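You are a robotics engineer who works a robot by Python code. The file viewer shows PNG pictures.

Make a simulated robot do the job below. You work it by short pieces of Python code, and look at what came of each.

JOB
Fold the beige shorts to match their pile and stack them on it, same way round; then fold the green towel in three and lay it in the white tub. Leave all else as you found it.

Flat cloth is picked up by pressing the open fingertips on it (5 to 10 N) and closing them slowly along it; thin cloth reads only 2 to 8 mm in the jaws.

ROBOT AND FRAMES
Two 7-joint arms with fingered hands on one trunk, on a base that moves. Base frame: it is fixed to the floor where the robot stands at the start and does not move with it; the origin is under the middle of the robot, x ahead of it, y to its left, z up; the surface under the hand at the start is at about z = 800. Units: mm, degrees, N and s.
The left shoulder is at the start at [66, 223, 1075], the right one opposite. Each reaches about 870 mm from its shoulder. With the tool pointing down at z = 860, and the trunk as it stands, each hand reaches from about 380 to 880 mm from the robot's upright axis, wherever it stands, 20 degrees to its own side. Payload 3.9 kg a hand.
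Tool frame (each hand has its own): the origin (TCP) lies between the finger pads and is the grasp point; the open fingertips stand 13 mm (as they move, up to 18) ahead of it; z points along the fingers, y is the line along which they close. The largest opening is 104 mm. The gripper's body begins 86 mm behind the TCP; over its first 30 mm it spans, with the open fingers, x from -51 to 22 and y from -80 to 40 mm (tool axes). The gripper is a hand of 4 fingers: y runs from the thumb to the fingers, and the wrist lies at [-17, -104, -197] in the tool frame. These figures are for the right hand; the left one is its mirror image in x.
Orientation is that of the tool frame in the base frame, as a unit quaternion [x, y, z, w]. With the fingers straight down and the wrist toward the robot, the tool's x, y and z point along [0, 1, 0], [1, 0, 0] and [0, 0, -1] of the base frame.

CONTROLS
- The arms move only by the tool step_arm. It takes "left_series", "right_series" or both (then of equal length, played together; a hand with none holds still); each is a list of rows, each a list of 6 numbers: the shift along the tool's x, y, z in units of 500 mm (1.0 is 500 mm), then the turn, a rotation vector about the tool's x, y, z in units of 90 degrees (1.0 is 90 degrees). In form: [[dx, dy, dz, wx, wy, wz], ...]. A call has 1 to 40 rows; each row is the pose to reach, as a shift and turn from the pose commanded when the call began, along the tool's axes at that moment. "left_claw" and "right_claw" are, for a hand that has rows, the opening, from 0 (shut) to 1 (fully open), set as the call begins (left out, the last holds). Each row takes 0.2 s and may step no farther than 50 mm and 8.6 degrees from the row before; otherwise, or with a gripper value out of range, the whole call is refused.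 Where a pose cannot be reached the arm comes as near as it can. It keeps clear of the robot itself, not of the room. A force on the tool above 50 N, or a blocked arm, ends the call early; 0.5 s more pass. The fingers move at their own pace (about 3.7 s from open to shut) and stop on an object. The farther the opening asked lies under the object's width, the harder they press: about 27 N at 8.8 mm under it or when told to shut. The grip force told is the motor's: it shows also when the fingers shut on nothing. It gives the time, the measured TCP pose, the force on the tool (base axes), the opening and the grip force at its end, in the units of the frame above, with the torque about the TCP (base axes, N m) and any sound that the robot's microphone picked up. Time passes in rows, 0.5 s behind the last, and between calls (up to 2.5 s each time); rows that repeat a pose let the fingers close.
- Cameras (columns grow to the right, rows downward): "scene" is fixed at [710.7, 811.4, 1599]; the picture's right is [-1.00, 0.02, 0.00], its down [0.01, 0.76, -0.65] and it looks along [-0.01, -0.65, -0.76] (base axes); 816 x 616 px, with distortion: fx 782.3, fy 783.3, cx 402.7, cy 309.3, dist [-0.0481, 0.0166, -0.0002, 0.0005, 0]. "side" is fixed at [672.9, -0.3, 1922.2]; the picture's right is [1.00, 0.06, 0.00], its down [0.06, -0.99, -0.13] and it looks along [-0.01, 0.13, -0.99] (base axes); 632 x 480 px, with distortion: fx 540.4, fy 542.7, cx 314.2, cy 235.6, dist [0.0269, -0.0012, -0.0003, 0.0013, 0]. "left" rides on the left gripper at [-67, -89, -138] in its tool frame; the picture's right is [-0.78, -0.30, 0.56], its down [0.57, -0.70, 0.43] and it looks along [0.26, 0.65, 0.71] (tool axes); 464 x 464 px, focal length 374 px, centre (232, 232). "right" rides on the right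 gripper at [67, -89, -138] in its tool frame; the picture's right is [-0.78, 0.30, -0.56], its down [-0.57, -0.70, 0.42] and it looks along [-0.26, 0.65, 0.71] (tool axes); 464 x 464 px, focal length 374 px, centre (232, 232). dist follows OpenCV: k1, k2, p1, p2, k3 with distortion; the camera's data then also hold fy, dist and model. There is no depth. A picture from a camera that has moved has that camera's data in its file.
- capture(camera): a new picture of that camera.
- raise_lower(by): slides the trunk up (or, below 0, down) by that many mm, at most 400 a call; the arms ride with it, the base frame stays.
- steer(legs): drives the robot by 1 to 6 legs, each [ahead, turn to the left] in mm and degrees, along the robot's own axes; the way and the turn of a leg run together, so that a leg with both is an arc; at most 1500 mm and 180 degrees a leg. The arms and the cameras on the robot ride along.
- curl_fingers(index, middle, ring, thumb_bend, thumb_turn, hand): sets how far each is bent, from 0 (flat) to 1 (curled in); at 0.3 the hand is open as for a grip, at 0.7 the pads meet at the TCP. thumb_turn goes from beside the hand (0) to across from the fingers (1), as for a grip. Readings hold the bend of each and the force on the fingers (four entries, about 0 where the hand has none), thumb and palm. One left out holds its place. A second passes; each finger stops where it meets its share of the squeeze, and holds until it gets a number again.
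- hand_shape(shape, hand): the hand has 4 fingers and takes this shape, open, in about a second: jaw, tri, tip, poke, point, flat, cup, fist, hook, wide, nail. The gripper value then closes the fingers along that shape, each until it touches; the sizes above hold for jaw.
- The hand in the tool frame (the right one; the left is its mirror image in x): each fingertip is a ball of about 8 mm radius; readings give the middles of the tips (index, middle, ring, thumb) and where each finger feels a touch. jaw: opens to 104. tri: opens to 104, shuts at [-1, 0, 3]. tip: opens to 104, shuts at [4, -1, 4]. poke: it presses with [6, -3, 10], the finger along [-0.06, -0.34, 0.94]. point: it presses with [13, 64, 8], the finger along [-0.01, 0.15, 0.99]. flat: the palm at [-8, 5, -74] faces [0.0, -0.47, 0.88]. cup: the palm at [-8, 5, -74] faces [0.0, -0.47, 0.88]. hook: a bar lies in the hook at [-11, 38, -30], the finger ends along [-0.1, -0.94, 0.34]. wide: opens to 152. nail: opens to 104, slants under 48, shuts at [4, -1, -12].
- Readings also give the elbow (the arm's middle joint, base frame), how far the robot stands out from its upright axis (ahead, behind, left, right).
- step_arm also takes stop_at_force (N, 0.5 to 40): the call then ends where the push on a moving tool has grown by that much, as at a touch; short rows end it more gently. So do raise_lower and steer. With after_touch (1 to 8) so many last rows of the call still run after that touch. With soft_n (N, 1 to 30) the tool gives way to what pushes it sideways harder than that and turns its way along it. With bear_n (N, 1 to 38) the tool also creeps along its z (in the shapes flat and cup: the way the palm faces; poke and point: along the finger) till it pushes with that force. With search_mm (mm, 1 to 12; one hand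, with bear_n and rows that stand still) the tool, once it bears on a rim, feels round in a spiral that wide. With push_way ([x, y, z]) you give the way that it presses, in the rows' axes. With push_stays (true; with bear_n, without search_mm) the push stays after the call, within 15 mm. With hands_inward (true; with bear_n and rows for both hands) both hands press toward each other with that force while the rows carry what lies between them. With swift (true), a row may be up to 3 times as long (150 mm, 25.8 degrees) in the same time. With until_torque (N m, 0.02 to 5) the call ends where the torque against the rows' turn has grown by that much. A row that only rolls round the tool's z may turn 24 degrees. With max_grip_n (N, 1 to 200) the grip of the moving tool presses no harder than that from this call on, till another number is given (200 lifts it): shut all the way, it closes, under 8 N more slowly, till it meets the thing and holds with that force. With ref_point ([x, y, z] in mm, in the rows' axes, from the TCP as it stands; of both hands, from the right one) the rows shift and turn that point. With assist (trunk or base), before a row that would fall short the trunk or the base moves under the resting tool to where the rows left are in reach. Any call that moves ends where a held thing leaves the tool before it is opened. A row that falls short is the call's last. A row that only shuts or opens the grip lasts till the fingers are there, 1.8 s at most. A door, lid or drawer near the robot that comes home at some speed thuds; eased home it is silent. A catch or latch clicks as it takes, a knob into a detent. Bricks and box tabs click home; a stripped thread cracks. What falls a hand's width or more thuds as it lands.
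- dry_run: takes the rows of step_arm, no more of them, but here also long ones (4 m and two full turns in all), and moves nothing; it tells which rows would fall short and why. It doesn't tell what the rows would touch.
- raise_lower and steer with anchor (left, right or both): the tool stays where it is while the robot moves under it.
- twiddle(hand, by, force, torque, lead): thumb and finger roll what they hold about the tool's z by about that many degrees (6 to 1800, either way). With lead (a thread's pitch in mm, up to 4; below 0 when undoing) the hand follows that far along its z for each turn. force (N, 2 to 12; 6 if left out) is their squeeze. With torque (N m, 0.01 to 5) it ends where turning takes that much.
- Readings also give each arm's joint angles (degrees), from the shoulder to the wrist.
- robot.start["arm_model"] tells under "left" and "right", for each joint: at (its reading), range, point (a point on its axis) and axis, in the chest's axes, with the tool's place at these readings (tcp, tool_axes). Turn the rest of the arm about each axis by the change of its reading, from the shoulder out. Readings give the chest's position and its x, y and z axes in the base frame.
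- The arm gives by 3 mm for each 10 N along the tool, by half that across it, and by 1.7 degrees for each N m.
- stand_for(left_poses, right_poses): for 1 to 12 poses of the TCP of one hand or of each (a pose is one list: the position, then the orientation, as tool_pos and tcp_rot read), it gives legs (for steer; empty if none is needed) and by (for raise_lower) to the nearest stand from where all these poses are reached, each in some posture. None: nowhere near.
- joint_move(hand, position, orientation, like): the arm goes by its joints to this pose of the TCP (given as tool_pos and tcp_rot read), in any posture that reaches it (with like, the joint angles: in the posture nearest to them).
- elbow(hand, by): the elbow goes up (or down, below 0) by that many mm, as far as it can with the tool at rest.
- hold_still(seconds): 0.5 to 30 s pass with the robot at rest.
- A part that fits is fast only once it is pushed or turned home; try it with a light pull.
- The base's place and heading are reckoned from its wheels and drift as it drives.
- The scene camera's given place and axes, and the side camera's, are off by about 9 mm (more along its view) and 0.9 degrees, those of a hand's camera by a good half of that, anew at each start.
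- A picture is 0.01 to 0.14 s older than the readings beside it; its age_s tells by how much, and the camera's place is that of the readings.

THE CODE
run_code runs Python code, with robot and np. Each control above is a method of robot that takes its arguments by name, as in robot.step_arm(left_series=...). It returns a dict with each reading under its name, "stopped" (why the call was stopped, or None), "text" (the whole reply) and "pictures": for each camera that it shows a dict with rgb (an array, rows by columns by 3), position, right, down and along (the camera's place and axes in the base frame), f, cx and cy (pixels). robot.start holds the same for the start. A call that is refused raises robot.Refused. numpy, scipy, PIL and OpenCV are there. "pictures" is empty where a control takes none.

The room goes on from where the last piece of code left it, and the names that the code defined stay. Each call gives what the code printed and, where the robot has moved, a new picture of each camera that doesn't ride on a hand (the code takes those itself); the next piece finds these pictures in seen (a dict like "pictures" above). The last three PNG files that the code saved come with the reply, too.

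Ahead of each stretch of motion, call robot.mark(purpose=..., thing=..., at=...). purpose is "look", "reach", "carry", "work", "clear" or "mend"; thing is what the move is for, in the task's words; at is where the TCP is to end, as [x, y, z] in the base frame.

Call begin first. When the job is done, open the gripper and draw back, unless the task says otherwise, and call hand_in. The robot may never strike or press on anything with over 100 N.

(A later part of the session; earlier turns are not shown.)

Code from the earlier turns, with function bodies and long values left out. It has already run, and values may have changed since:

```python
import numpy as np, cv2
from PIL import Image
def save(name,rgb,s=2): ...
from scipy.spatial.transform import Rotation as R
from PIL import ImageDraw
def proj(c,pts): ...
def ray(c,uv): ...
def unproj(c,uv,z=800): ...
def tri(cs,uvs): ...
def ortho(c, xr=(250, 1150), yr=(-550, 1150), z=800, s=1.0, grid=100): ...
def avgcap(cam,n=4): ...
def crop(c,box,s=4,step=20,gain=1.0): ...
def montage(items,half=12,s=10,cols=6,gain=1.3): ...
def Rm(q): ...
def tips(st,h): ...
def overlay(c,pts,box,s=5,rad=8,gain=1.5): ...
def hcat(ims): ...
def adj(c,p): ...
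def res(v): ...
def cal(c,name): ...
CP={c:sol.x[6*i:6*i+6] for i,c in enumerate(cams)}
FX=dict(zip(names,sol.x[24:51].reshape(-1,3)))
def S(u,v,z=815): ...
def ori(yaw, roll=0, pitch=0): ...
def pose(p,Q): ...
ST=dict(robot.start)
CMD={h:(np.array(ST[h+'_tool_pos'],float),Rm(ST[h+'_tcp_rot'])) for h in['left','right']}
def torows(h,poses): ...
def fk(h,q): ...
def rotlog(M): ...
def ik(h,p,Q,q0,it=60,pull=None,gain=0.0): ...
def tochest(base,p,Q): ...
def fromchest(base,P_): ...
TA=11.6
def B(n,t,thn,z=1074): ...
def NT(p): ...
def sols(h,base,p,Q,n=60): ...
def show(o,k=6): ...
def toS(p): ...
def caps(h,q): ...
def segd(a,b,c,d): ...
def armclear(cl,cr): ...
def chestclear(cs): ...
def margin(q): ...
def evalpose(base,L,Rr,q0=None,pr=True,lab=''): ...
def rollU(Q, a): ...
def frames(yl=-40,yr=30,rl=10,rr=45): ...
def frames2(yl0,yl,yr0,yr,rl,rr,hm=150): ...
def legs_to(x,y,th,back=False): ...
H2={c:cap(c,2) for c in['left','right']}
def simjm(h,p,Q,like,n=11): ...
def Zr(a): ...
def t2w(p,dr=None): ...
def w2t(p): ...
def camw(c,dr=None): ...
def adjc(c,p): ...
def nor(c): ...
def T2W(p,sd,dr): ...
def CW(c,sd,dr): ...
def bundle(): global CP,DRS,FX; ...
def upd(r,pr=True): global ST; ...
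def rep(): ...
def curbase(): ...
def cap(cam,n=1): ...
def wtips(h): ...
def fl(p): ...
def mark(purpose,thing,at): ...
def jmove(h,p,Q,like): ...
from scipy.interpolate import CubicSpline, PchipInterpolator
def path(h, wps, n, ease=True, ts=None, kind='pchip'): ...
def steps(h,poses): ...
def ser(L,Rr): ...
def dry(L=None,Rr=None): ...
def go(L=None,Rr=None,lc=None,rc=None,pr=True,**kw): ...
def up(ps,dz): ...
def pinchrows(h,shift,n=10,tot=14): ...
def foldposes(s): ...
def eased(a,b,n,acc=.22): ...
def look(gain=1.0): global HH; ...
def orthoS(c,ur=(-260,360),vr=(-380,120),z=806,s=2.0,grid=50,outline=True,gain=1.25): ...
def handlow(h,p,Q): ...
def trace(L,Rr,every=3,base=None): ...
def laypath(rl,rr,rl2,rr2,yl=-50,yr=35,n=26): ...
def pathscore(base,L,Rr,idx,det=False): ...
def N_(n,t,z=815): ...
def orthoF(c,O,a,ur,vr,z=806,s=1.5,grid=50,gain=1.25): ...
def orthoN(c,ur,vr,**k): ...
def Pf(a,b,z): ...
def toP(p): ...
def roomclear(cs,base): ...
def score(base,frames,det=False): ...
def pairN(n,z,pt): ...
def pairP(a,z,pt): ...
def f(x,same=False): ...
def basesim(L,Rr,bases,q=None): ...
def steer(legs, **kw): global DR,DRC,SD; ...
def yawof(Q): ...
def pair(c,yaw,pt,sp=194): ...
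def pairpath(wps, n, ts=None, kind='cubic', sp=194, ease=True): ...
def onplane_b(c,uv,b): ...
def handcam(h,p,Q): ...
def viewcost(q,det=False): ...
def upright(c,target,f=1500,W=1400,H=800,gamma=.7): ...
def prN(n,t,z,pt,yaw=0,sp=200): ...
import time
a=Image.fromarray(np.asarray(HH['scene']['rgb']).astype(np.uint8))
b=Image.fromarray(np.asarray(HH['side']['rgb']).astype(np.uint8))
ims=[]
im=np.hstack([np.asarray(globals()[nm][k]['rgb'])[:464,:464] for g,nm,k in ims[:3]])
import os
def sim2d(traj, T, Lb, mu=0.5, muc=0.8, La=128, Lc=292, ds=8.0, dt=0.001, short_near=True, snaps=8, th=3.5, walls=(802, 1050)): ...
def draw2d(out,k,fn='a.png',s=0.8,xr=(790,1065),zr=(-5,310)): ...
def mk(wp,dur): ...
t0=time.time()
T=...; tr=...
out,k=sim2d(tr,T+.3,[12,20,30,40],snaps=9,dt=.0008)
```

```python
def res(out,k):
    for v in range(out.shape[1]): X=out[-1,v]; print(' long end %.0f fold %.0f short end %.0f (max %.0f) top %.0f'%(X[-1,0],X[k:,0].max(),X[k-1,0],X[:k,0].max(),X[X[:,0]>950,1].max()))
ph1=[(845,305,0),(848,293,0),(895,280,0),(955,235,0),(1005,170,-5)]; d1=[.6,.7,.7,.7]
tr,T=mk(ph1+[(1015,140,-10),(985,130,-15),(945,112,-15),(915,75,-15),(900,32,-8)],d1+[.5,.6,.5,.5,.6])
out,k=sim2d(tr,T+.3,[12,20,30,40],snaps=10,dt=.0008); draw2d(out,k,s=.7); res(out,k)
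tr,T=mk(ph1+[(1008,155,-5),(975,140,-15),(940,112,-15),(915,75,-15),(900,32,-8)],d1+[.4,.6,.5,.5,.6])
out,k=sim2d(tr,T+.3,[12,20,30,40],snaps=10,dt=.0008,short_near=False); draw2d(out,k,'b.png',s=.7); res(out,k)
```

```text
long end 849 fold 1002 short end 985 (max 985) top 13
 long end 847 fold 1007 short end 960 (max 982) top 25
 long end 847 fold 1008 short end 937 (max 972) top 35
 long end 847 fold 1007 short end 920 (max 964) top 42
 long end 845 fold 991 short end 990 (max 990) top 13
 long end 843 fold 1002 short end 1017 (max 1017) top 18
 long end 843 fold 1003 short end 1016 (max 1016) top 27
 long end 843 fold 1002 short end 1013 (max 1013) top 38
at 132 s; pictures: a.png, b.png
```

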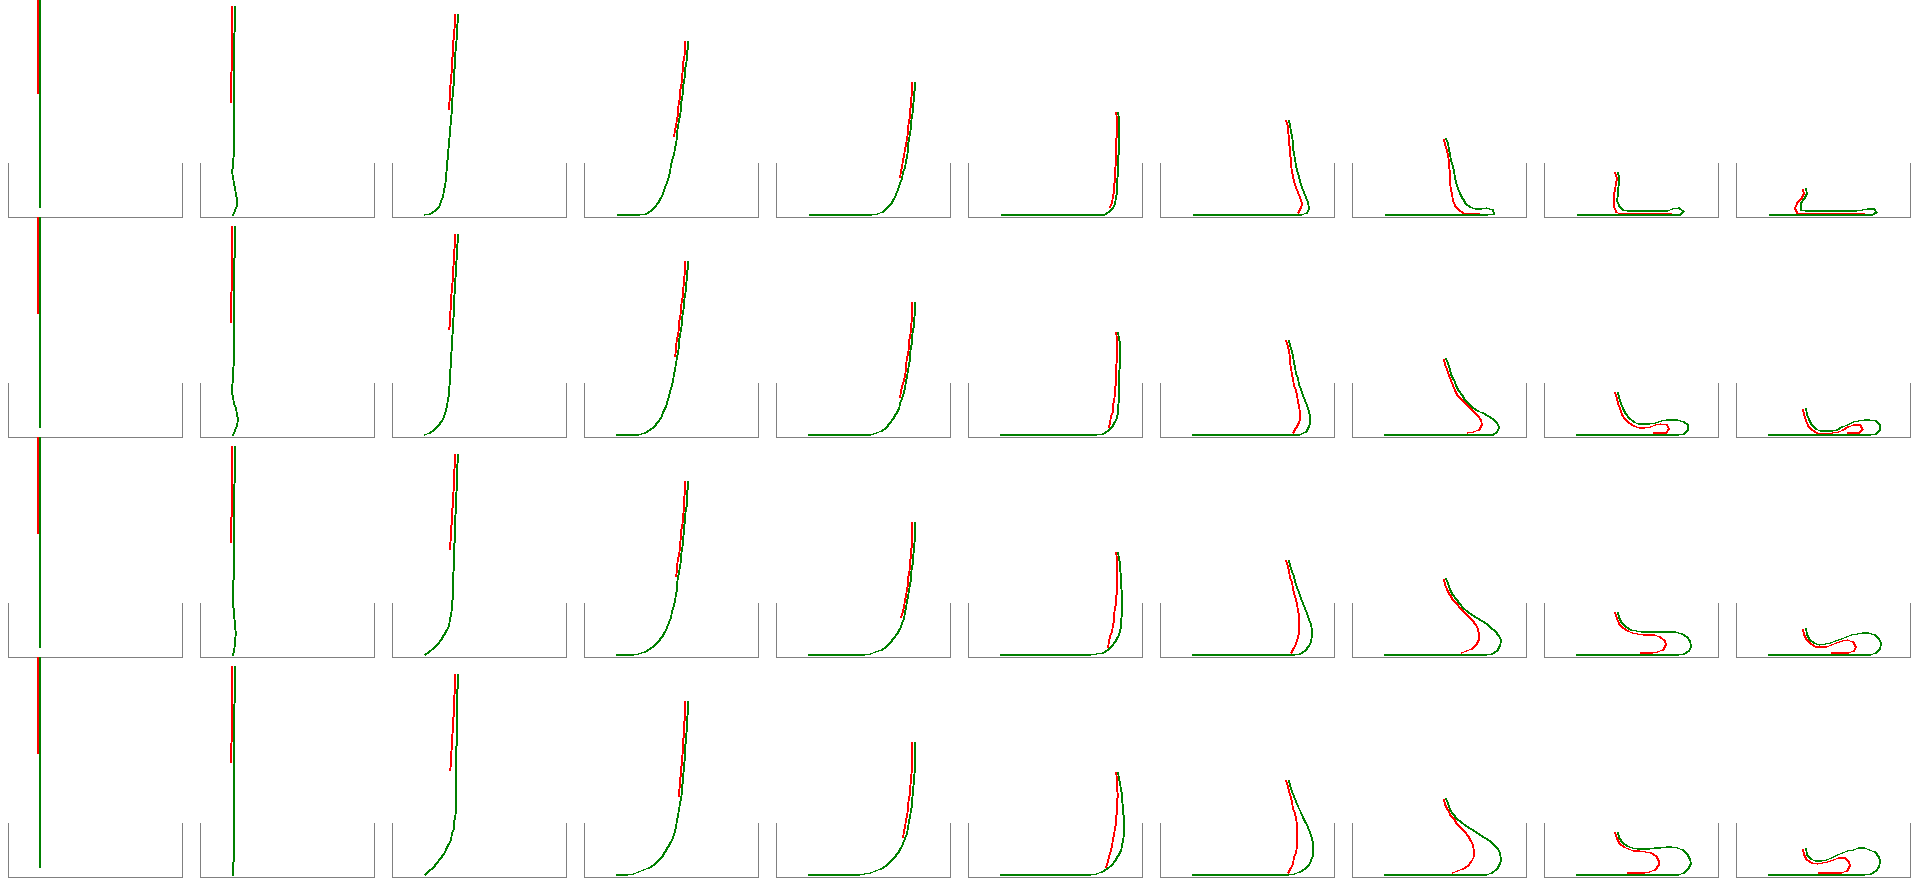

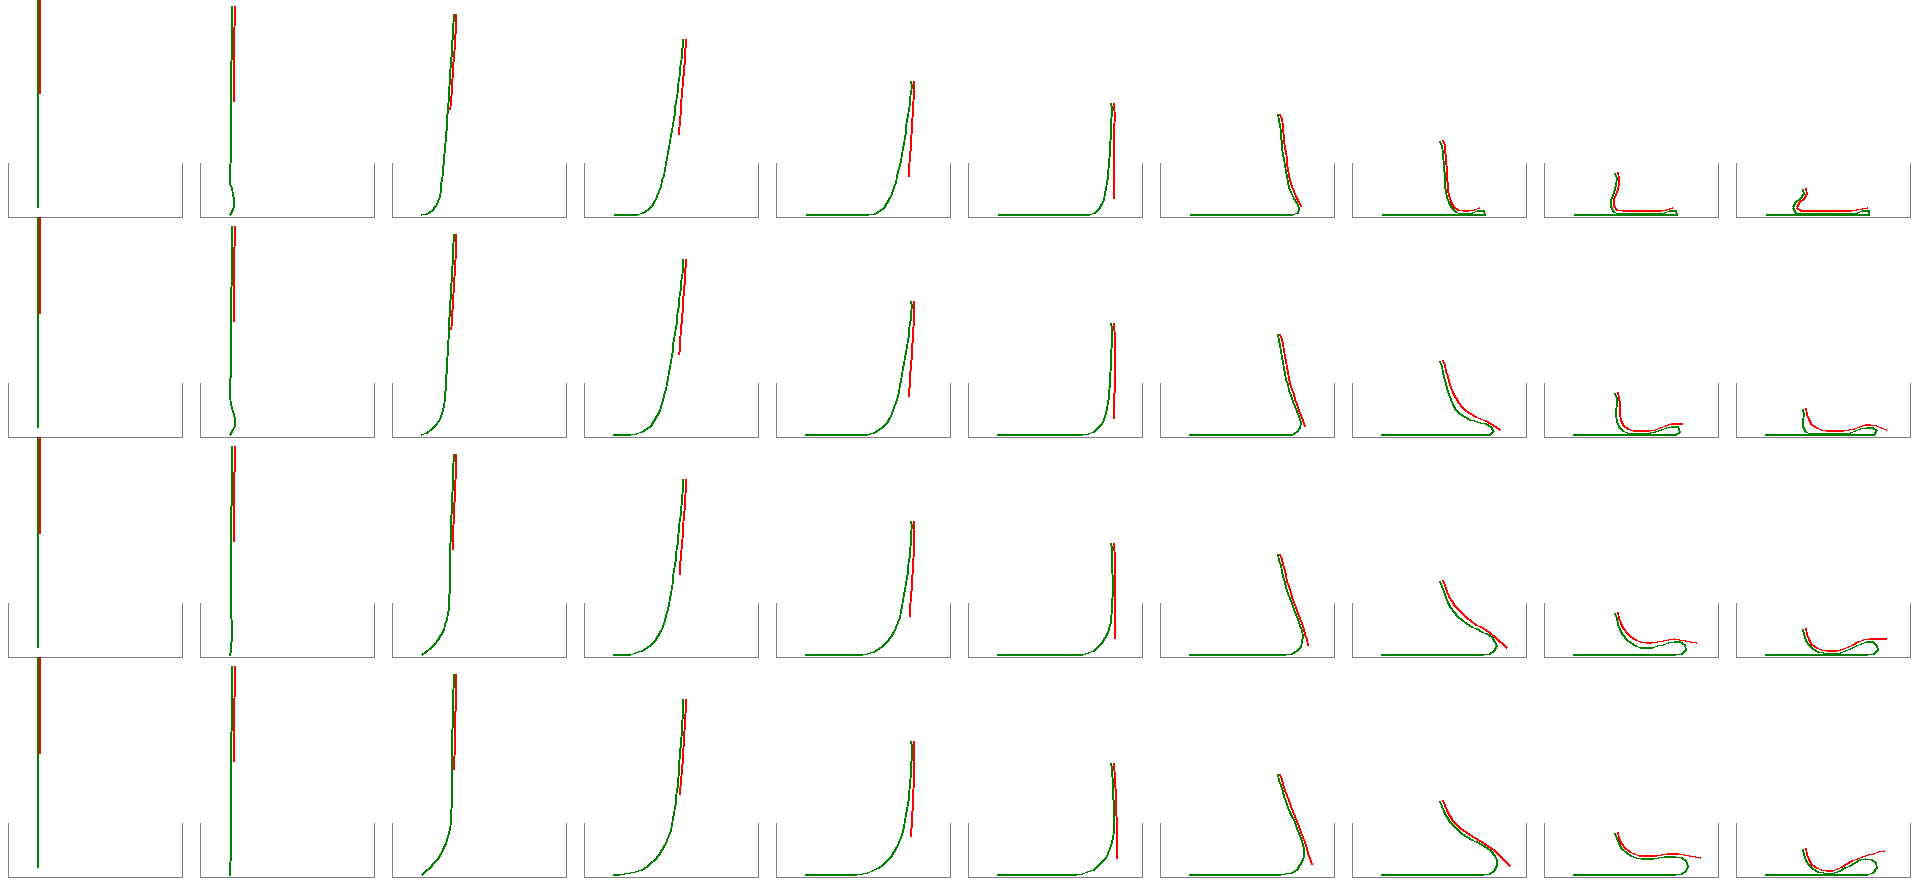

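```python
Sc2=cap('scene',6); Sd2=cap('side',6)
a=orthoN(Sd2,(740,1100),(-580,-120),z=879,s=2); b=orthoN(Sc2,(740,1100),(-580,-120),z=879,s=2)
hcat([a,b]).save('a.png') if not isinstance(hcat([a,b]),np.ndarray) else None
a=orthoN(Sd2,(740,1100),(-580,-120),z=803,s=2); b=orthoN(Sc2,(740,1100),(-580,-120),z=803,s=2)
hcat([a,b]).save('b.png')
print(NT(Sc2['position']),NT(Sd2['position']))
```

```text
[ 853.5  655.  1599.7] [ 660.7 -138.2 1929.5]
at 132 s; pictures: a.png, b.png
```

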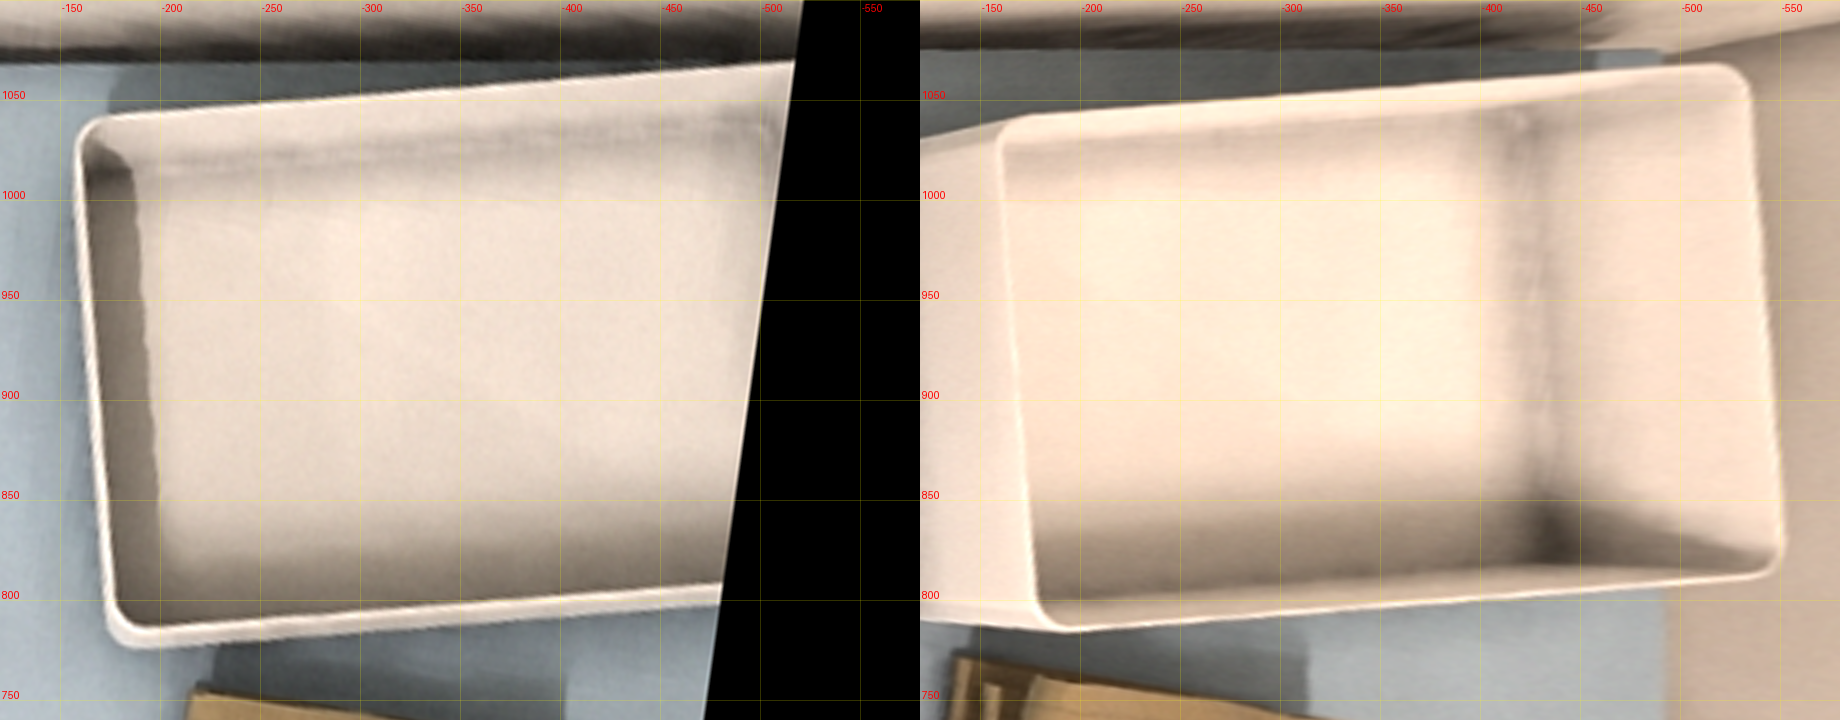

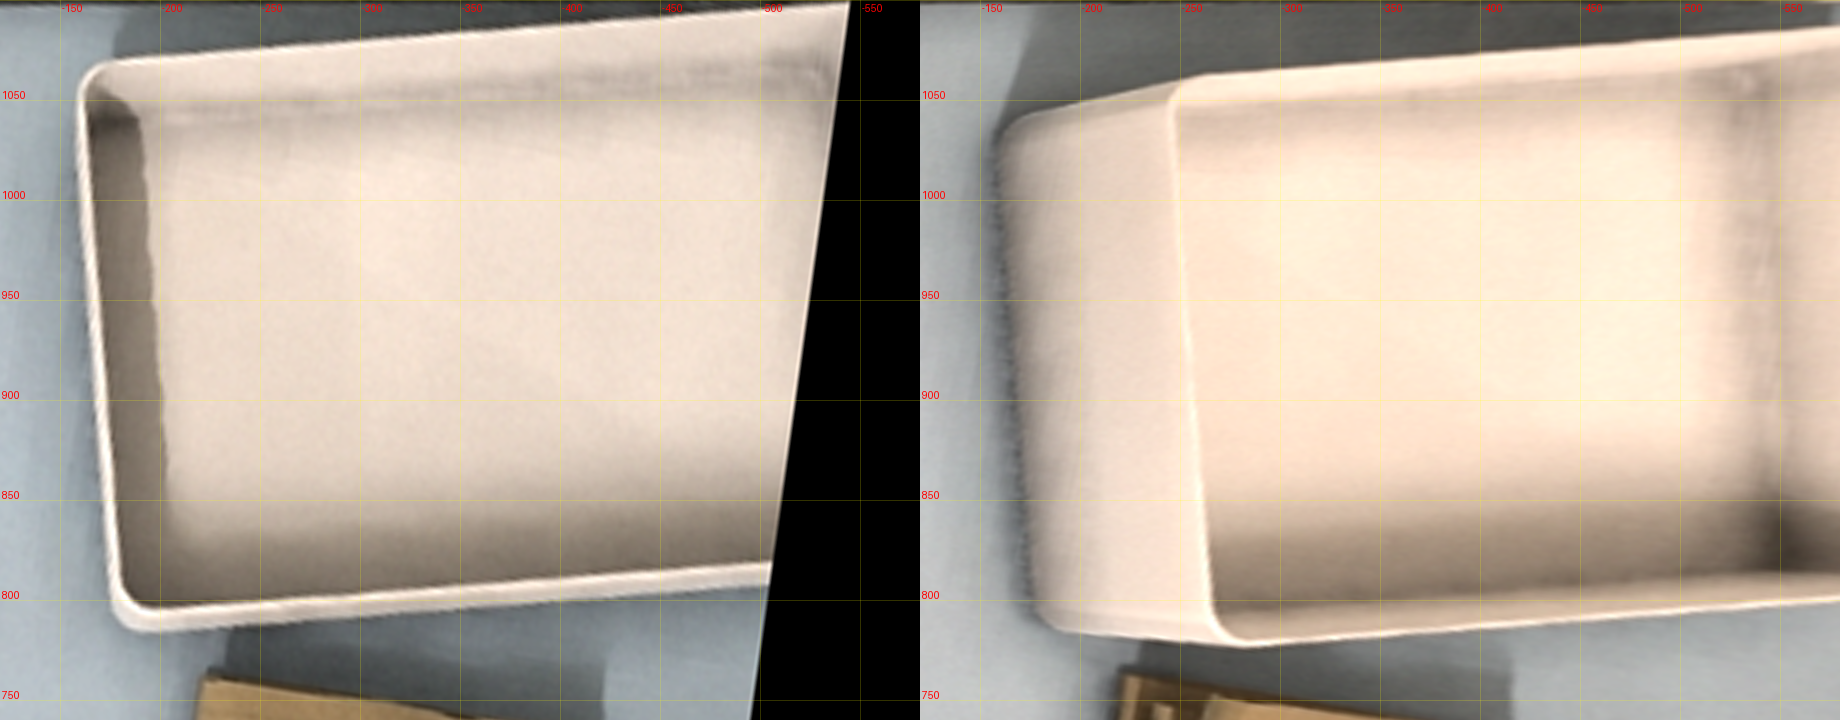

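```python
TBA=TA+4.4; TBO=N_(926.5,-354.5,0); TBU=np.array([np.cos(np.radians(TBA)),np.sin(np.radians(TBA)),0]); TBV=np.array([-TBU[1],TBU[0],0])
def Tb(u,v,z): return TBO+u*TBU+v*TBV+np.array([0,0,z])
def toT(p): p=np.asarray(p)-TBO; return np.stack([p@TBU,p@TBV,p[...,2]],-1)
def prT(u,v,z,pt,sp=198): return pair(Tb(u,v,z),TBA,pt,sp)
Ftub=[prT(-60,0,1195,-15),prT(-60,0,1096,-10),prT(30,0,1038,-15),prT(97,0,958,-20),prT(10,0,915,-15),prT(-26,0,835,-8),prT(-41,0,840,-2)]
t0=time.time(); out=[]
for n in(230,290):
  for t in(-60,-140,-220):
    for th in(-25,-15,-5,5):
      for z in(1200,1290):
        out.append((score(B(n,t,th,z),Ftub),n,t,th,z))
out.sort(reverse=True)
for o in out[:12]: print(np.round(o))
print(time.time()-t0)
b=B(*out[0][1:]); print(score(b,Ftub,True).round())
for F in Ftub: evalpose(b,*F)
```

```text
[  22.  290. -140.    5. 1200.]
[  20.  230. -140.   -5. 1200.]
[  14.  290.  -60.   -5. 1200.]
[  12.  290. -140.   -5. 1290.]
[  10.  230. -140.  -15. 1200.]
[   6.  290.  -60.  -15. 1290.]
[   3.  290.  -60.  -25. 1200.]
[   2.  290.  -60.  -15. 1200.]
[   1.  290. -140.  -15. 1290.]
[   0.  290. -140.   -5. 1200.]
[   0.  290. -140.  -15. 1200.]
[  -0.  290. -140.  -25. 1290.]
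3.3343100547790527
[[ 22. 161.  67. 374. 276.  60. 258. 157. 271.  53.  56.]
 [ 34. 163.  63. 315. 265.  56. 262. 152. 230.  59.  56.]
 [ 83. 110.  60. 305. 186. 102. 216. 159. 258.  48.  56.]
 [ 65.  42.  49. 248. 129. 154. 164. 146. 241.  74.  56.]
 [ 75. 100.  45. 222. 206. 109. 209. 148. 208.  64.  56.]
 [ 69.  90.  34. 163. 227. 117. 201. 148. 163.  62.  56.]
 [ 70.  98.  36. 176. 228. 111. 207. 158. 176.  44.  56.]]
 l err 0/0 m 7 [  84    7  -51   92   26 -108   75] chest 68 table 335 wall 306 elb [ 647   43 1185]
 r err 0/0 m 19 [ 26  55  14 124  50 -96  26] chest 155 table 227 wall 87 elb [ 532 -575 1077]
    arm-arm 16
 l err 0/0 m 11 [  72    6  -56   92   21 -104   76] chest 63 table 274 wall 295 elb [ 634   51 1124]
 r err 0/0 m 19 [ 14  52  10 125  45 -89  25] chest 152 table 190 wall 89 elb [ 490 -573 1040]
    arm-arm 16
 l err 0/0 m 28 [ 71   5 -60  75  15 -85  75] chest 60 table 265 wall 216 elb [ 631   47 1115]
 r err 0/0 m 34 [ 19  60  -9 110  41 -64  31] chest 160 table 222 wall 76 elb [ 506 -586 1072]
    arm-arm 16
 l err 0/0 m 22 [ 71  -1 -68  52   9 -65  80] chest 49 table 208 wall 159 elb [ 621   19 1105]
 r err 0/0 m 51 [ 25  53 -21  93  31 -46  33] chest 146 table 202 wall 104 elb [ 531 -558 1052]
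    arm-arm 16
 l err 0/0 m 25 [ 58   2 -67  71   3 -77  81] chest 45 table 182 wall 236 elb [ 599   49 1052]
 r err 0/0 m 36 [  7  50 -11 108  28 -52  30] chest 148 table 167 wall 95 elb [ 460 -567 1017]
    arm-arm 16
 l err 0/0 m 23 [ 52   0 -70  68   4 -75  82] chest 34 table 123 wall 257 elb [ 579   45 1025]
 r err 0/0 m 39 [  3  51 -16 105  28 -49  32] chest 148 table 123 wall 92 elb [ 440 -570 1013]
    arm-arm 16
 l err 0/0 m 23 [ 53   0 -69  71  11 -78  80] chest 36 table 136 wall 258 elb [ 583   46 1030]
 r err 0/0 m 37 [  5  58 -20 107  35 -54  34] chest 159 table 136 wall 73 elb [ 450 -589 1041]
    arm-arm 16
at 132 s; pictures: none, as the robot has not moved
```

```python
Fp=[prN(720,886,950,-10,sp=198),prN(746,886,815,-1,sp=198),prN(700,886,1000,-10,sp=198),prN(700,886,1190,-20,sp=198)]
t0=time.time(); out=[]
for n in(20,80,140,200):
  for t in(500,600,700,800,886):
    for th in(0,15,30,45,60):
      for z in(1230,1300):
        out.append((score(B(n,t,th,z),Fp),n,t,th,z))
out.sort(reverse=True)
for o in out[:30]: print(np.round(o))
print(time.time()-t0)
```

```text
[  56.   80.  886.    0. 1230.]
[  56.   20.  886.    0. 1230.]
[  56.   80.  886.    0. 1300.]
[  55.   80.  800.    0. 1300.]
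[  52.   80.  800.    0. 1230.]
[  46.   80.  700.    0. 1230.]
[  39.   80.  886.   15. 1230.]
[  38.  140.  886.    0. 1230.]
[  37.  140.  886.    0. 1300.]
[  35.   20.  800.    0. 1230.]
[  33.   80.  700.   15. 1300.]
[  31.   80.  800.   15. 1300.]
[  30.   80.  800.   15. 1230.]
[  29.   80.  600.   15. 1230.]
[  29.  140.  700.    0. 1300.]
[  25.  140.  800.    0. 1300.]
[  25.  140.  600.    0. 1230.]
[  24.  140.  800.   15. 1300.]
[  24.  140.  800.    0. 1230.]
[  23.   80.  700.   15. 1230.]
[  21.  140.  700.    0. 1230.]
[  15.  140.  600.   15. 1300.]
[  15.   20.  886.    0. 1300.]
[  13.  140.  700.   15. 1300.]
[   9.  200.  600.    0. 1300.]
[   8.   80.  886.   15. 1300.]
[   7.  140.  886.   15. 1230.]
[   6.  200.  886.    0. 1230.]
[   5.  200.  700.   15. 1230.]
[   5.  140.  886.   15. 1300.]
8.222296237945557
at 132 s; pictures: none, as the robot has not moved
```

```python
b=curbase()
def rel(ahead,left,z,pt,sp=210,yaw=0,b=None):
    b=b or curbase(); a=np.radians(b[2]); c=np.array([b[0]+ahead*np.cos(a)-left*np.sin(a),b[1]+ahead*np.sin(a)+left*np.cos(a),z]); return pair(c,b[2]+yaw,pt,sp)
TL_,TR_=rel(540,30,1000,-5,sp=215)
qq=evalpose(b,TL_,TR_)
def jpath(h,q1,n):
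    q0=np.array(ST[h+'_joint angles']); b=curbase(); o=[]
    Z=Zr(b[2]); p0,Q0,_,_=fk(h,q0); dp=CMD[h][0]-fromchest(b,p0); dQ=rotlog(CMD[h][1]@(Z@Q0).T)
    for s in eased(0,1,n):
        p,Q,_,_=fk(h,q0+s*(q1-q0)); o.append((fromchest(b,p)+dp*(1-s),R.from_rotvec(dQ*(1-s)).as_matrix()@Z@Q))
    return o
Rr=jpath('right',qq['right'],22)
L=path('left',[TL_],22)
print(steps('left',L),steps('right',Rr))
for i in range(0,22,2): print(NT(L[i][0]).round(),NT(Rr[i][0]).round())
trace(L,Rr,2); dry(L,Rr)
```

```text
l err 0/0 m 15 [ 26  46 -37 129  20 -89  58] chest 130 table 216 wall 537 elb [ 296  341 1052]
 r err 0/0 m 19 [ 34  38 -45 125  16 -94  63] chest 113 table 213 wall 229 elb [ 292 -433 1047]
    arm-arm 33
(np.float64(17.98067760779246), np.float64(2.1659892377385996)) (np.float64(35.23051673256933), np.float64(9.521941677233293))
[ 473. -207.  916.] [ 554. -582.  928.]
[ 480. -195.  920.] [ 578. -568.  946.]
[ 492. -169.  928.] [ 619. -541.  979.]
[ 508. -138.  938.] [ 657. -505. 1008.]
[ 523. -107.  948.] [ 683. -461. 1025.]
[539. -76. 958.] [ 699. -407. 1031.]
[554. -45. 967.] [ 702. -345. 1028.]
[569. -14. 977.] [ 688. -279. 1021.]
[585.  17. 987.] [ 657. -217. 1012.]
[597.  42. 995.] [ 619. -176. 1004.]
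[604.  55. 999.] [ 597. -160. 1000.]
0  | l e0 m16 [ 42  13 -97 101 -38 -99 102] ch52 tb134 wl434 low88 ez1015 | r e0 m41 [-25  49  11  92 -54  29  -4] ch147 tb95 wl58 low89 ez1053 aa203
2  | l e0 m18 [ 41  16 -94 105 -38 -97 100] ch58 tb137 wl446 low93 ez1013 | r e0 m43 [-23  51   5  95 -42  20  -7] ch152 tb99 wl87 low93 ez1058 aa205
4  | l e0 m20 [ 39  21 -90 111 -35 -95  96] ch70 tb147 wl470 low102 ez1015 | r e0 m45 [-16  49   1  99 -30   9  -7] ch148 tb111 wl126 low105 ez1041 aa211
6  | l e0 m22 [ 37  27 -85 117 -31 -93  92] ch83 tb161 wl499 low112 ez1019 | r e0 m40 [ -9  42  -3 104 -20  -4  -6] ch135 tb133 wl172 low127 ez1013 aa203
8  | l e0 m22 [ 35  32 -78 122 -26 -90  87] ch95 tb179 wl528 low123 ez1024 | r e0 m36 [ -2  34  -5 108 -14 -17  -3] ch116 tb162 wl221 low156 ez986 aa175
10  | l e0 m17 [ 32  37 -71 127 -19 -88  82] ch99 tb188 wl558 low134 ez1029 | r e0 m34 [  4  25  -7 110 -11 -31   3] ch93 tb173 wl262 low191 ez967 aa148
12  | l e0 m14 [ 30  40 -64 130 -10 -87  77] ch106 tb197 wl587 low145 ez1036 | r e0 m31 [  9  18 -10 113 -11 -45  10] ch74 tb180 wl297 low202 ez959 aa121
14  | l e0 m13 [ 29  44 -56 131  -1 -87  72] ch118 tb206 wl593 low156 ez1044 | r e0 m29 [ 13  13 -15 115 -10 -61  19] ch59 tb183 wl322 low196 ez959 aa90
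16  | l e0 m12 [ 28  46 -48 132   9 -87  67] ch129 tb216 wl569 low167 ez1053 | r e0 m27 [ 16  11 -21 117  -9 -77  27] ch49 tb173 wl340 low189 ez961 aa64
18  | l e0 m13 [ 28  48 -42 131  17 -87  63] ch133 tb224 wl548 low176 ez1062 | r e0 m25 [ 19  10 -27 119  -7 -90  33] ch45 tb168 wl347 low183 ez965 aa42
20  | l e0 m14 [ 28  49 -39 130  21 -87  61] ch135 tb228 wl538 low180 ez1066 | r e0 m18 [ 21  12 -31 120  -5 -97  37] ch48 tb166 wl341 low181 ez969 aa34
21  | l e0 m14 [ 28  49 -39 130  22 -87  61] ch135 tb228 wl537 low181 ez1065 | r e0 m17 [ 21  13 -32 121  -4 -98  39] ch51 tb166 wl335 low181 ez972 aa33
every row is in reach
at 132 s; pictures: scene, side
```

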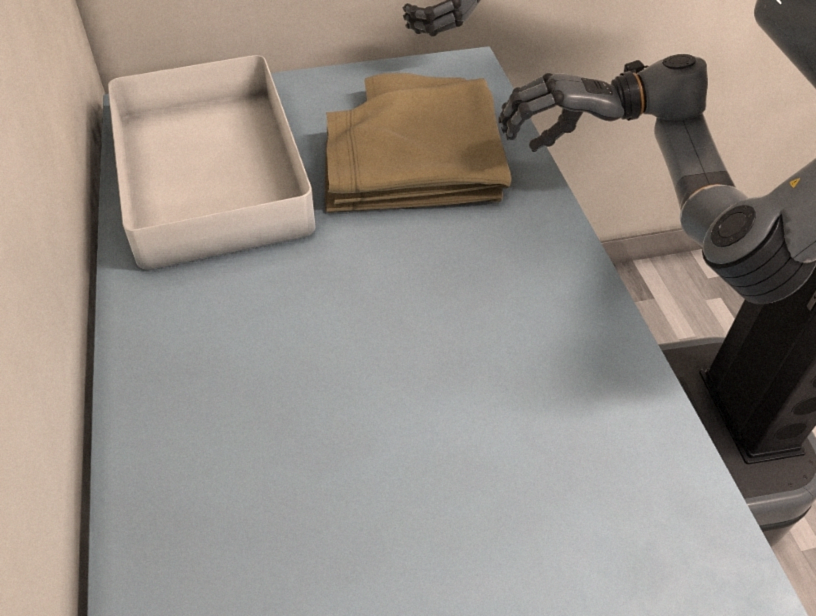

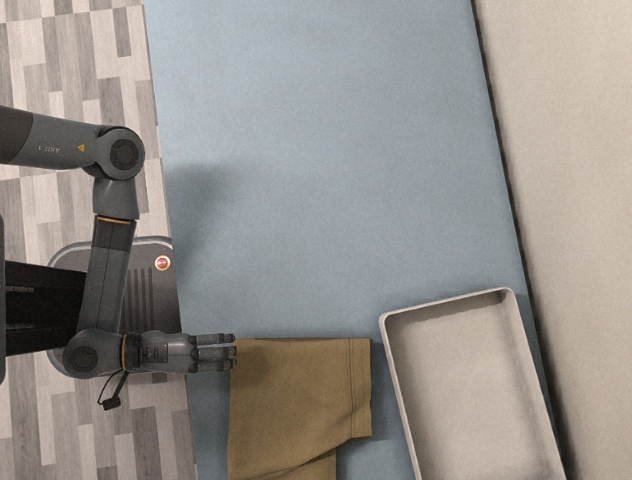

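```python
Rr=jpath('right',qq['right'],26); L=path('left',[TL_],26); print(steps('right',Rr))
mark('clear','beige shorts',TR_[0])
go(L,Rr,lc=.55,rc=.55)
H28=look(1.2)
```

```text
(np.float64(29.822954316471446), np.float64(8.058539224616988))
t 137.4 stopped None base NT [  58.6  -53.2 1227.6] thn -2.9
  left [581.1 177.3 999. ] S [ -96.6 -206.   999. ] NT [604.9  56.8] F [0.2, 0.3, 0.2] w 55.0 g 0.0 ff [0.0, 0.1, 0.0, 0.0, 0.0, 0.0]
     q [42.4, 65.2, -54.8, 132.0, 30.3, -77.8, 75.8] elbow NT [ 320.  388. 1154.]
  right [ 615.9  -35.4 1000.1] S [-127.4 -419.3 1000.1] NT [ 596.2 -158.6] F [0.1, -0.2, -0.2] w 56.1 g 0.1 ff [0.0, 0.1, 0.1, 0.0, 0.0, 0.1]
     q [27.4, 26.7, -38.1, 122.9, 7.3, -96.8, 52.3] elbow NT [ 274. -388. 1004.]
  extra {"left joints allow a turn about the tool's z of": [240.0, -90.0], "right joints allow a turn about the tool's z of": [30.0, -250.0]}
at 137 s; pictures: scene, side, a.png
```

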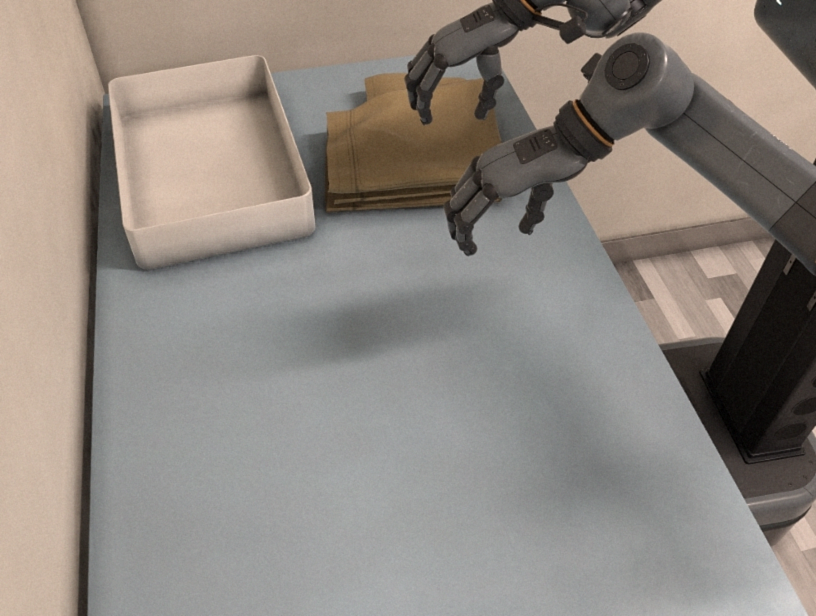

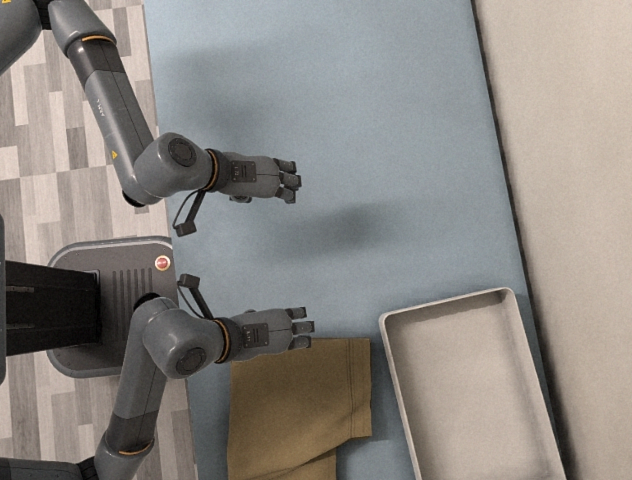

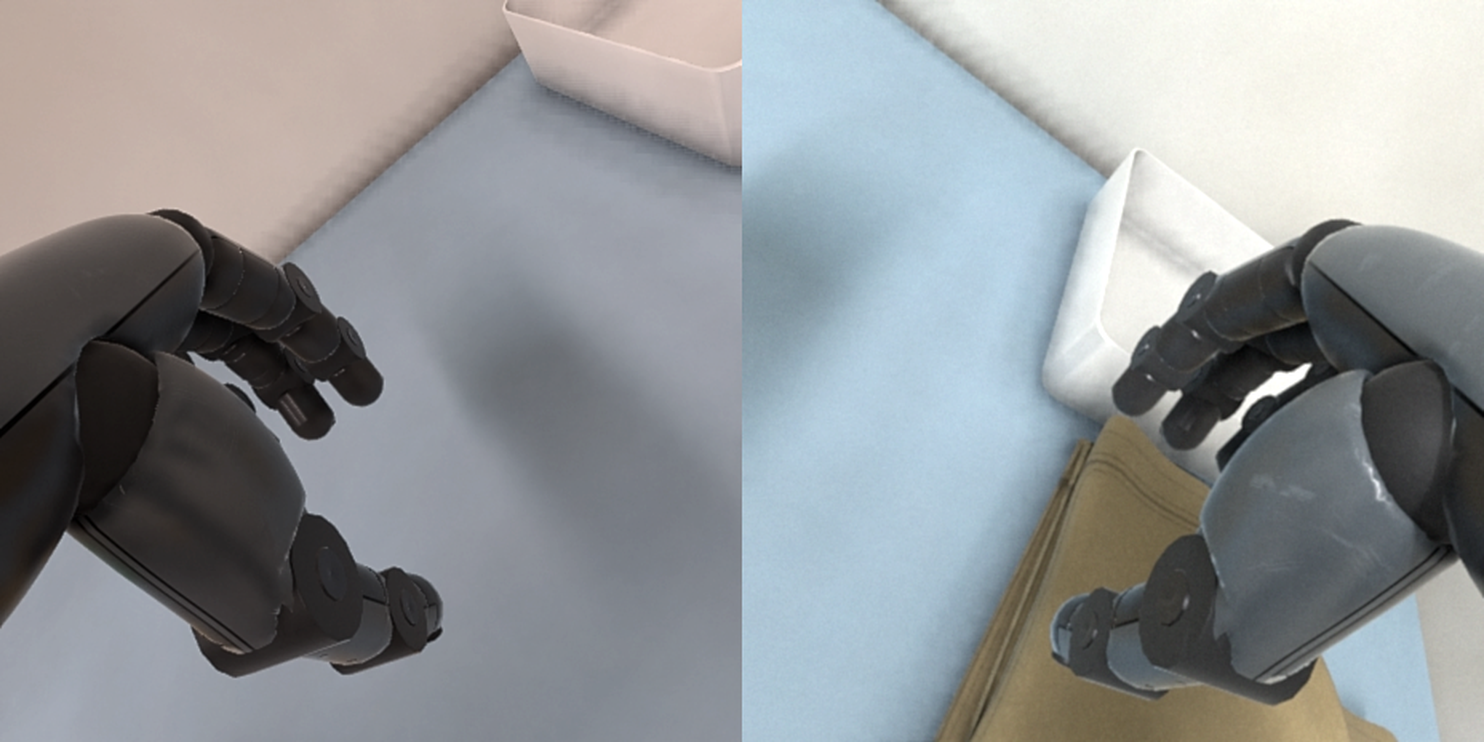

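```python
c=H2['left']; print(c.keys())
cc=CW.get(('H2','left')) if isinstance(CW,dict) else None
print(list(CW.keys())[:20] if isinstance(CW,dict) else type(CW))
c=adjc(c.get('raw',c),CP['left'])
print('foot',NT(unproj(c,(286,236),0)),'our foot',NT(unproj(c,(334,259),0)))
for z in(750,800,850,900): print(z,NT(unproj(c,(157.7,132.3),z)).round(),'pile',NT(unproj(c,(130,107),z)).round())
print('our corner',NT(unproj(c,(193,139),800)))
print(legs_to(*B(80,770,5)[:3]))
```

```text
dict_keys(['position', 'right', 'down', 'along', 'f', 'cx', 'cy', 'age_s', 'rgb'])
<class 'function'>
foot [[ 409.8 1300.     0. ]] our foot [[ 389.5 1056.9    0. ]]
750 [[ 376. 1297.  750.]] pile [[ 448. 1528.  750.]]
800 [[ 349. 1207.  800.]] pile [[ 414. 1415.  800.]]
850 [[ 322. 1117.  850.]] pile [[ 379. 1302.  850.]]
900 [[ 295. 1027.  900.]] pile [[ 345. 1189.  900.]]
our corner [[ 347.4 1062.5  800. ]]
[[0.0, 91.41254721896598], [823.4906095705796, 0.0], [0.0, -83.50798867552655]]
at 137 s; pictures: none, as the robot has not moved
```

```python
mark('reach','green towel',N_(746,786,815))
steer([[0,91.4/.981],[820,0]])
H29=look(1.2); save('b.png',np.clip(np.hstack([H29['left']['rgb'],H29['right']['rgb']])*1.2,0,255),1.6)
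if not ST['stopped']:
    steer([[0,(5-(curbase()[2]-TA))/.981]])
    H30=look(1.2)
```

```text
drift guess [26.9  4.6 -2. ]
t 145.5 stopped None base NT [  74.7  756.7 1227.5] thn 88.5
  left [-309.3 1263.5  998.1] S [-619.1 1097.7  998.1] NT [ -49.  1299.9] F [-0.1, 0.3, 0.3] w 55.0 g 0.1 ff [0.0, 0.0, 0.0, 0.0, 0.0, 0.1]
     q [42.4, 65.3, -54.7, 132.0, 30.3, -77.8, 75.7] elbow NT [-373. 1006. 1154.]
  right [ -97.1 1303.   999. ] S [-404.8 1071.6  999. ] NT [ 166.9 1295.9] F [0.3, -0.1, -0.4] w 56.1 g 0.1 ff [0.0, 0.0, 0.1, 0.1, 0.0, 0.0]
     q [27.3, 26.6, -38.1, 123.0, 7.2, -96.9, 52.2] elbow NT [ 404.  979. 1004.]
drift guess [26.8  4.6 -0.3]
t 149.9 stopped None base NT [  75.   754.4 1227.6] thn 4.1
  left [ 404.4 1033.2  999. ] S [ -7.7 663.5 999. ] NT [603.9 930.8] F [0.0, 0.4, 0.4] w 55.0 g 0.1 ff [0.0, 0.0, 0.0, 0.0, 0.0, 0.0]
     q [42.3, 65.3, -54.6, 132.0, 30.3, -77.8, 75.7] elbow NT [ 281. 1225. 1153.]
  right [ 464.6  826.  1000.1] S [ -12.6  447.7 1000.1] NT [621.2 715.7] F [0.0, -0.3, -0.2] w 56.1 g 0.1 ff [0.0, 0.1, 0.1, 0.0, 0.0, 0.1]
     q [27.4, 26.6, -38.1, 122.9, 7.2, -96.9, 52.2] elbow NT [ 330.  450. 1004.]
at 150 s; pictures: scene, side, b.png, a.png
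```

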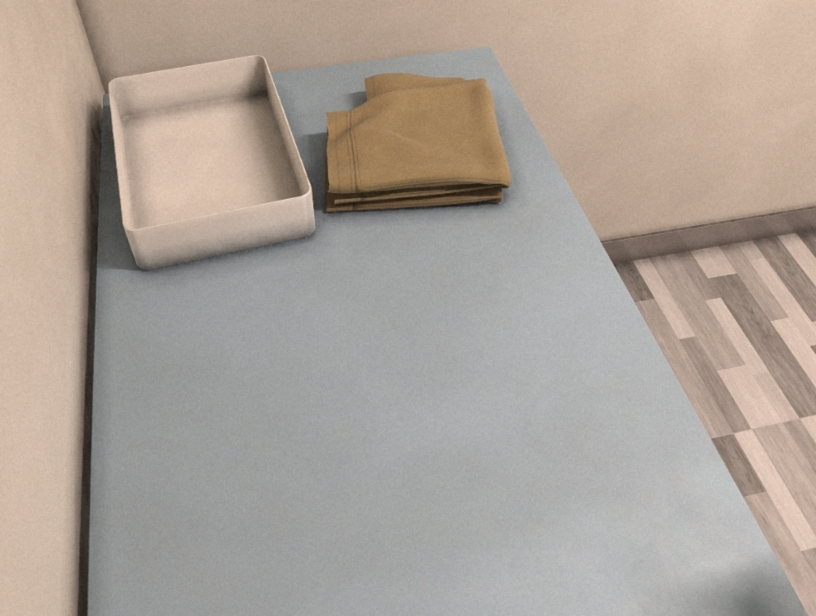

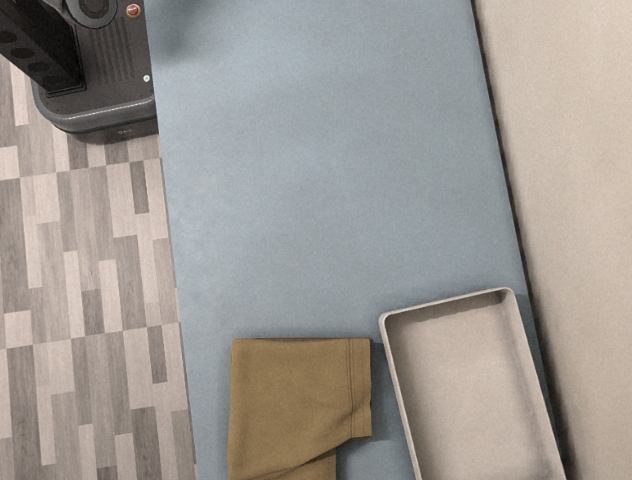

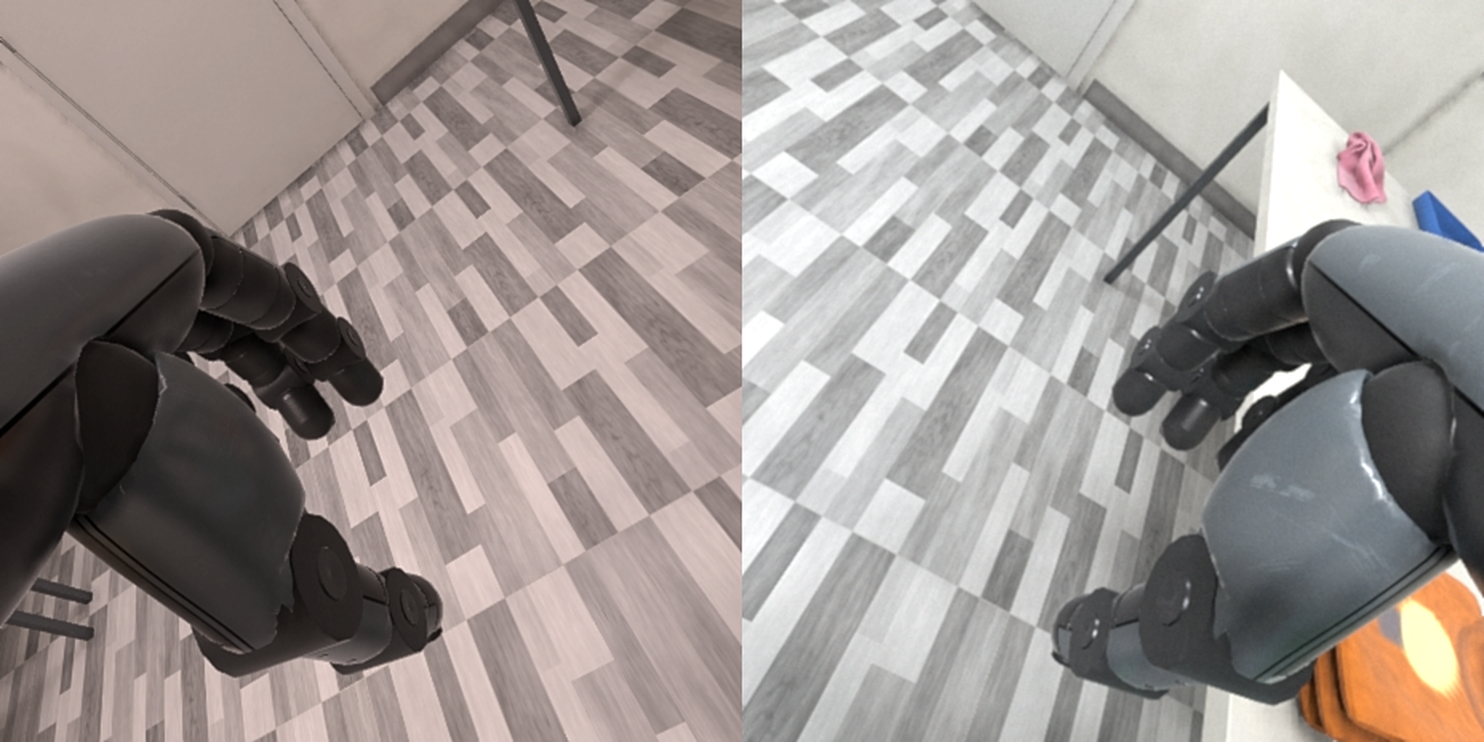

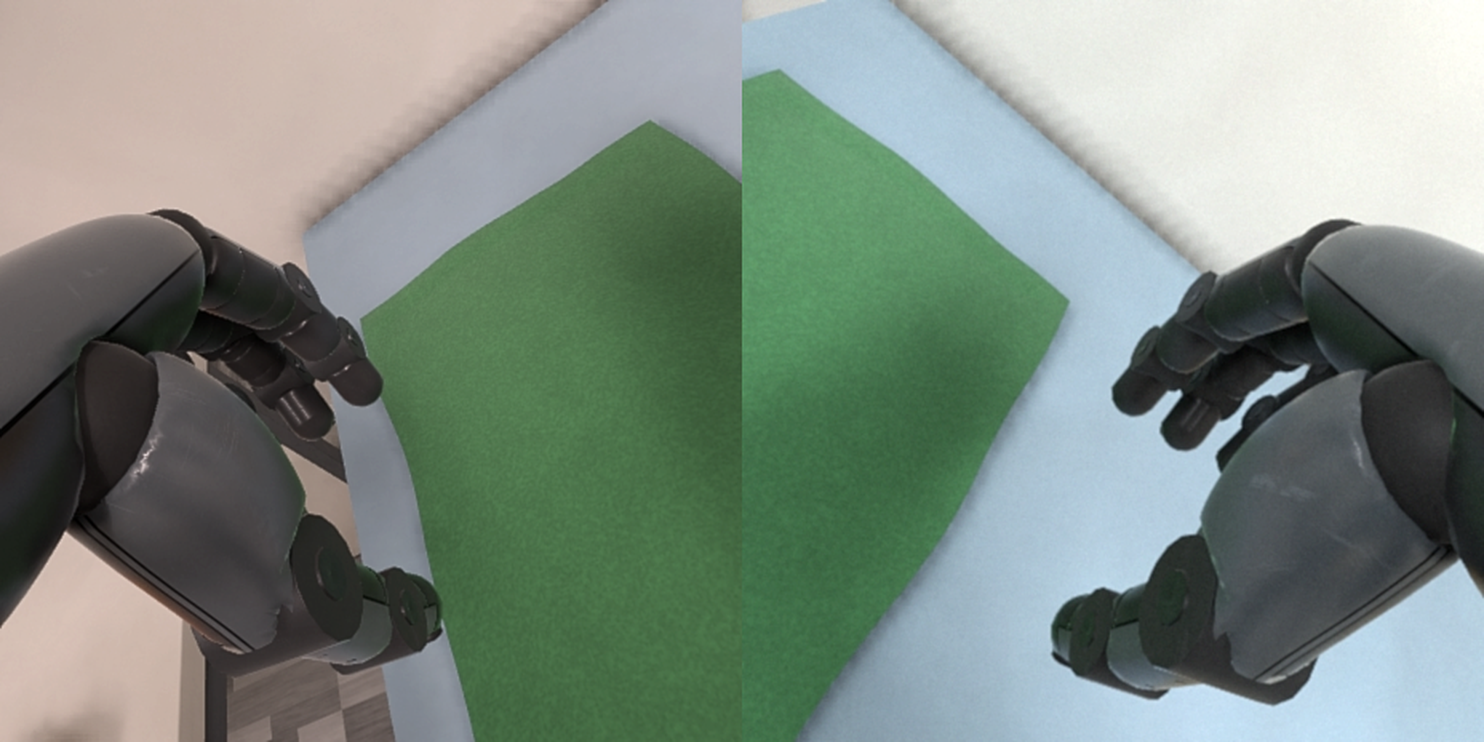

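```python
H30={c:cap(c,4) for c in['left','right']}
a=orthoN(H30['left'],(380,1120),(680,1120),z=803,s=1.4); b=orthoN(H30['right'],(380,1120),(680,1120),z=803,s=1.4)
c=orthoN(adjc(H2['right'],CP['right']),(380,1120),(680,1120),z=803,s=1.4,gain=1)
hcat([a,b,c]).save('a.png')
for nm,l,r_ in(('far right',(650/1.6,121/1.6),((1069-742)/1.6,301/1.6)),('far left',(362/1.6,320/1.6),((779-742)/1.6,69/1.6))):
    print(nm,NT(unproj(H30['left'],l,803)).round(1),NT(unproj(H30['right'],r_,803)).round(1))
print({k:NT(v).round() for k,v in FX.items()})
```

```text
far right [[904.4 734.6 803. ]] [[905.5 730.6 803. ]]
far left [[ 906.  1007.5  803. ]] [[ 900.9 1002.3  803. ]]
{'A': array([989., 104., 805.]), 'A2': array([949., 101., 805.]), 'B': array([906., 295., 804.]), 'C': array([680., 272., 804.]), 'D': array([495., 218., 802.]), 'E': array([488., 286., 804.]), 'F': array([524., -64., 806.]), 'G': array([459., 564., 805.]), 'P1': array([ 750., -218.,  822.]), 'P2': array([ 726., -411.,  823.]), 'tbl': array([ 902., 1022.,  805.]), 'tbr': array([906., 749., 804.]), 'tfl': array([ 426., 1024.,  805.]), 'tfr': array([426., 748., 804.])}
at 150 s; pictures: a.png
```

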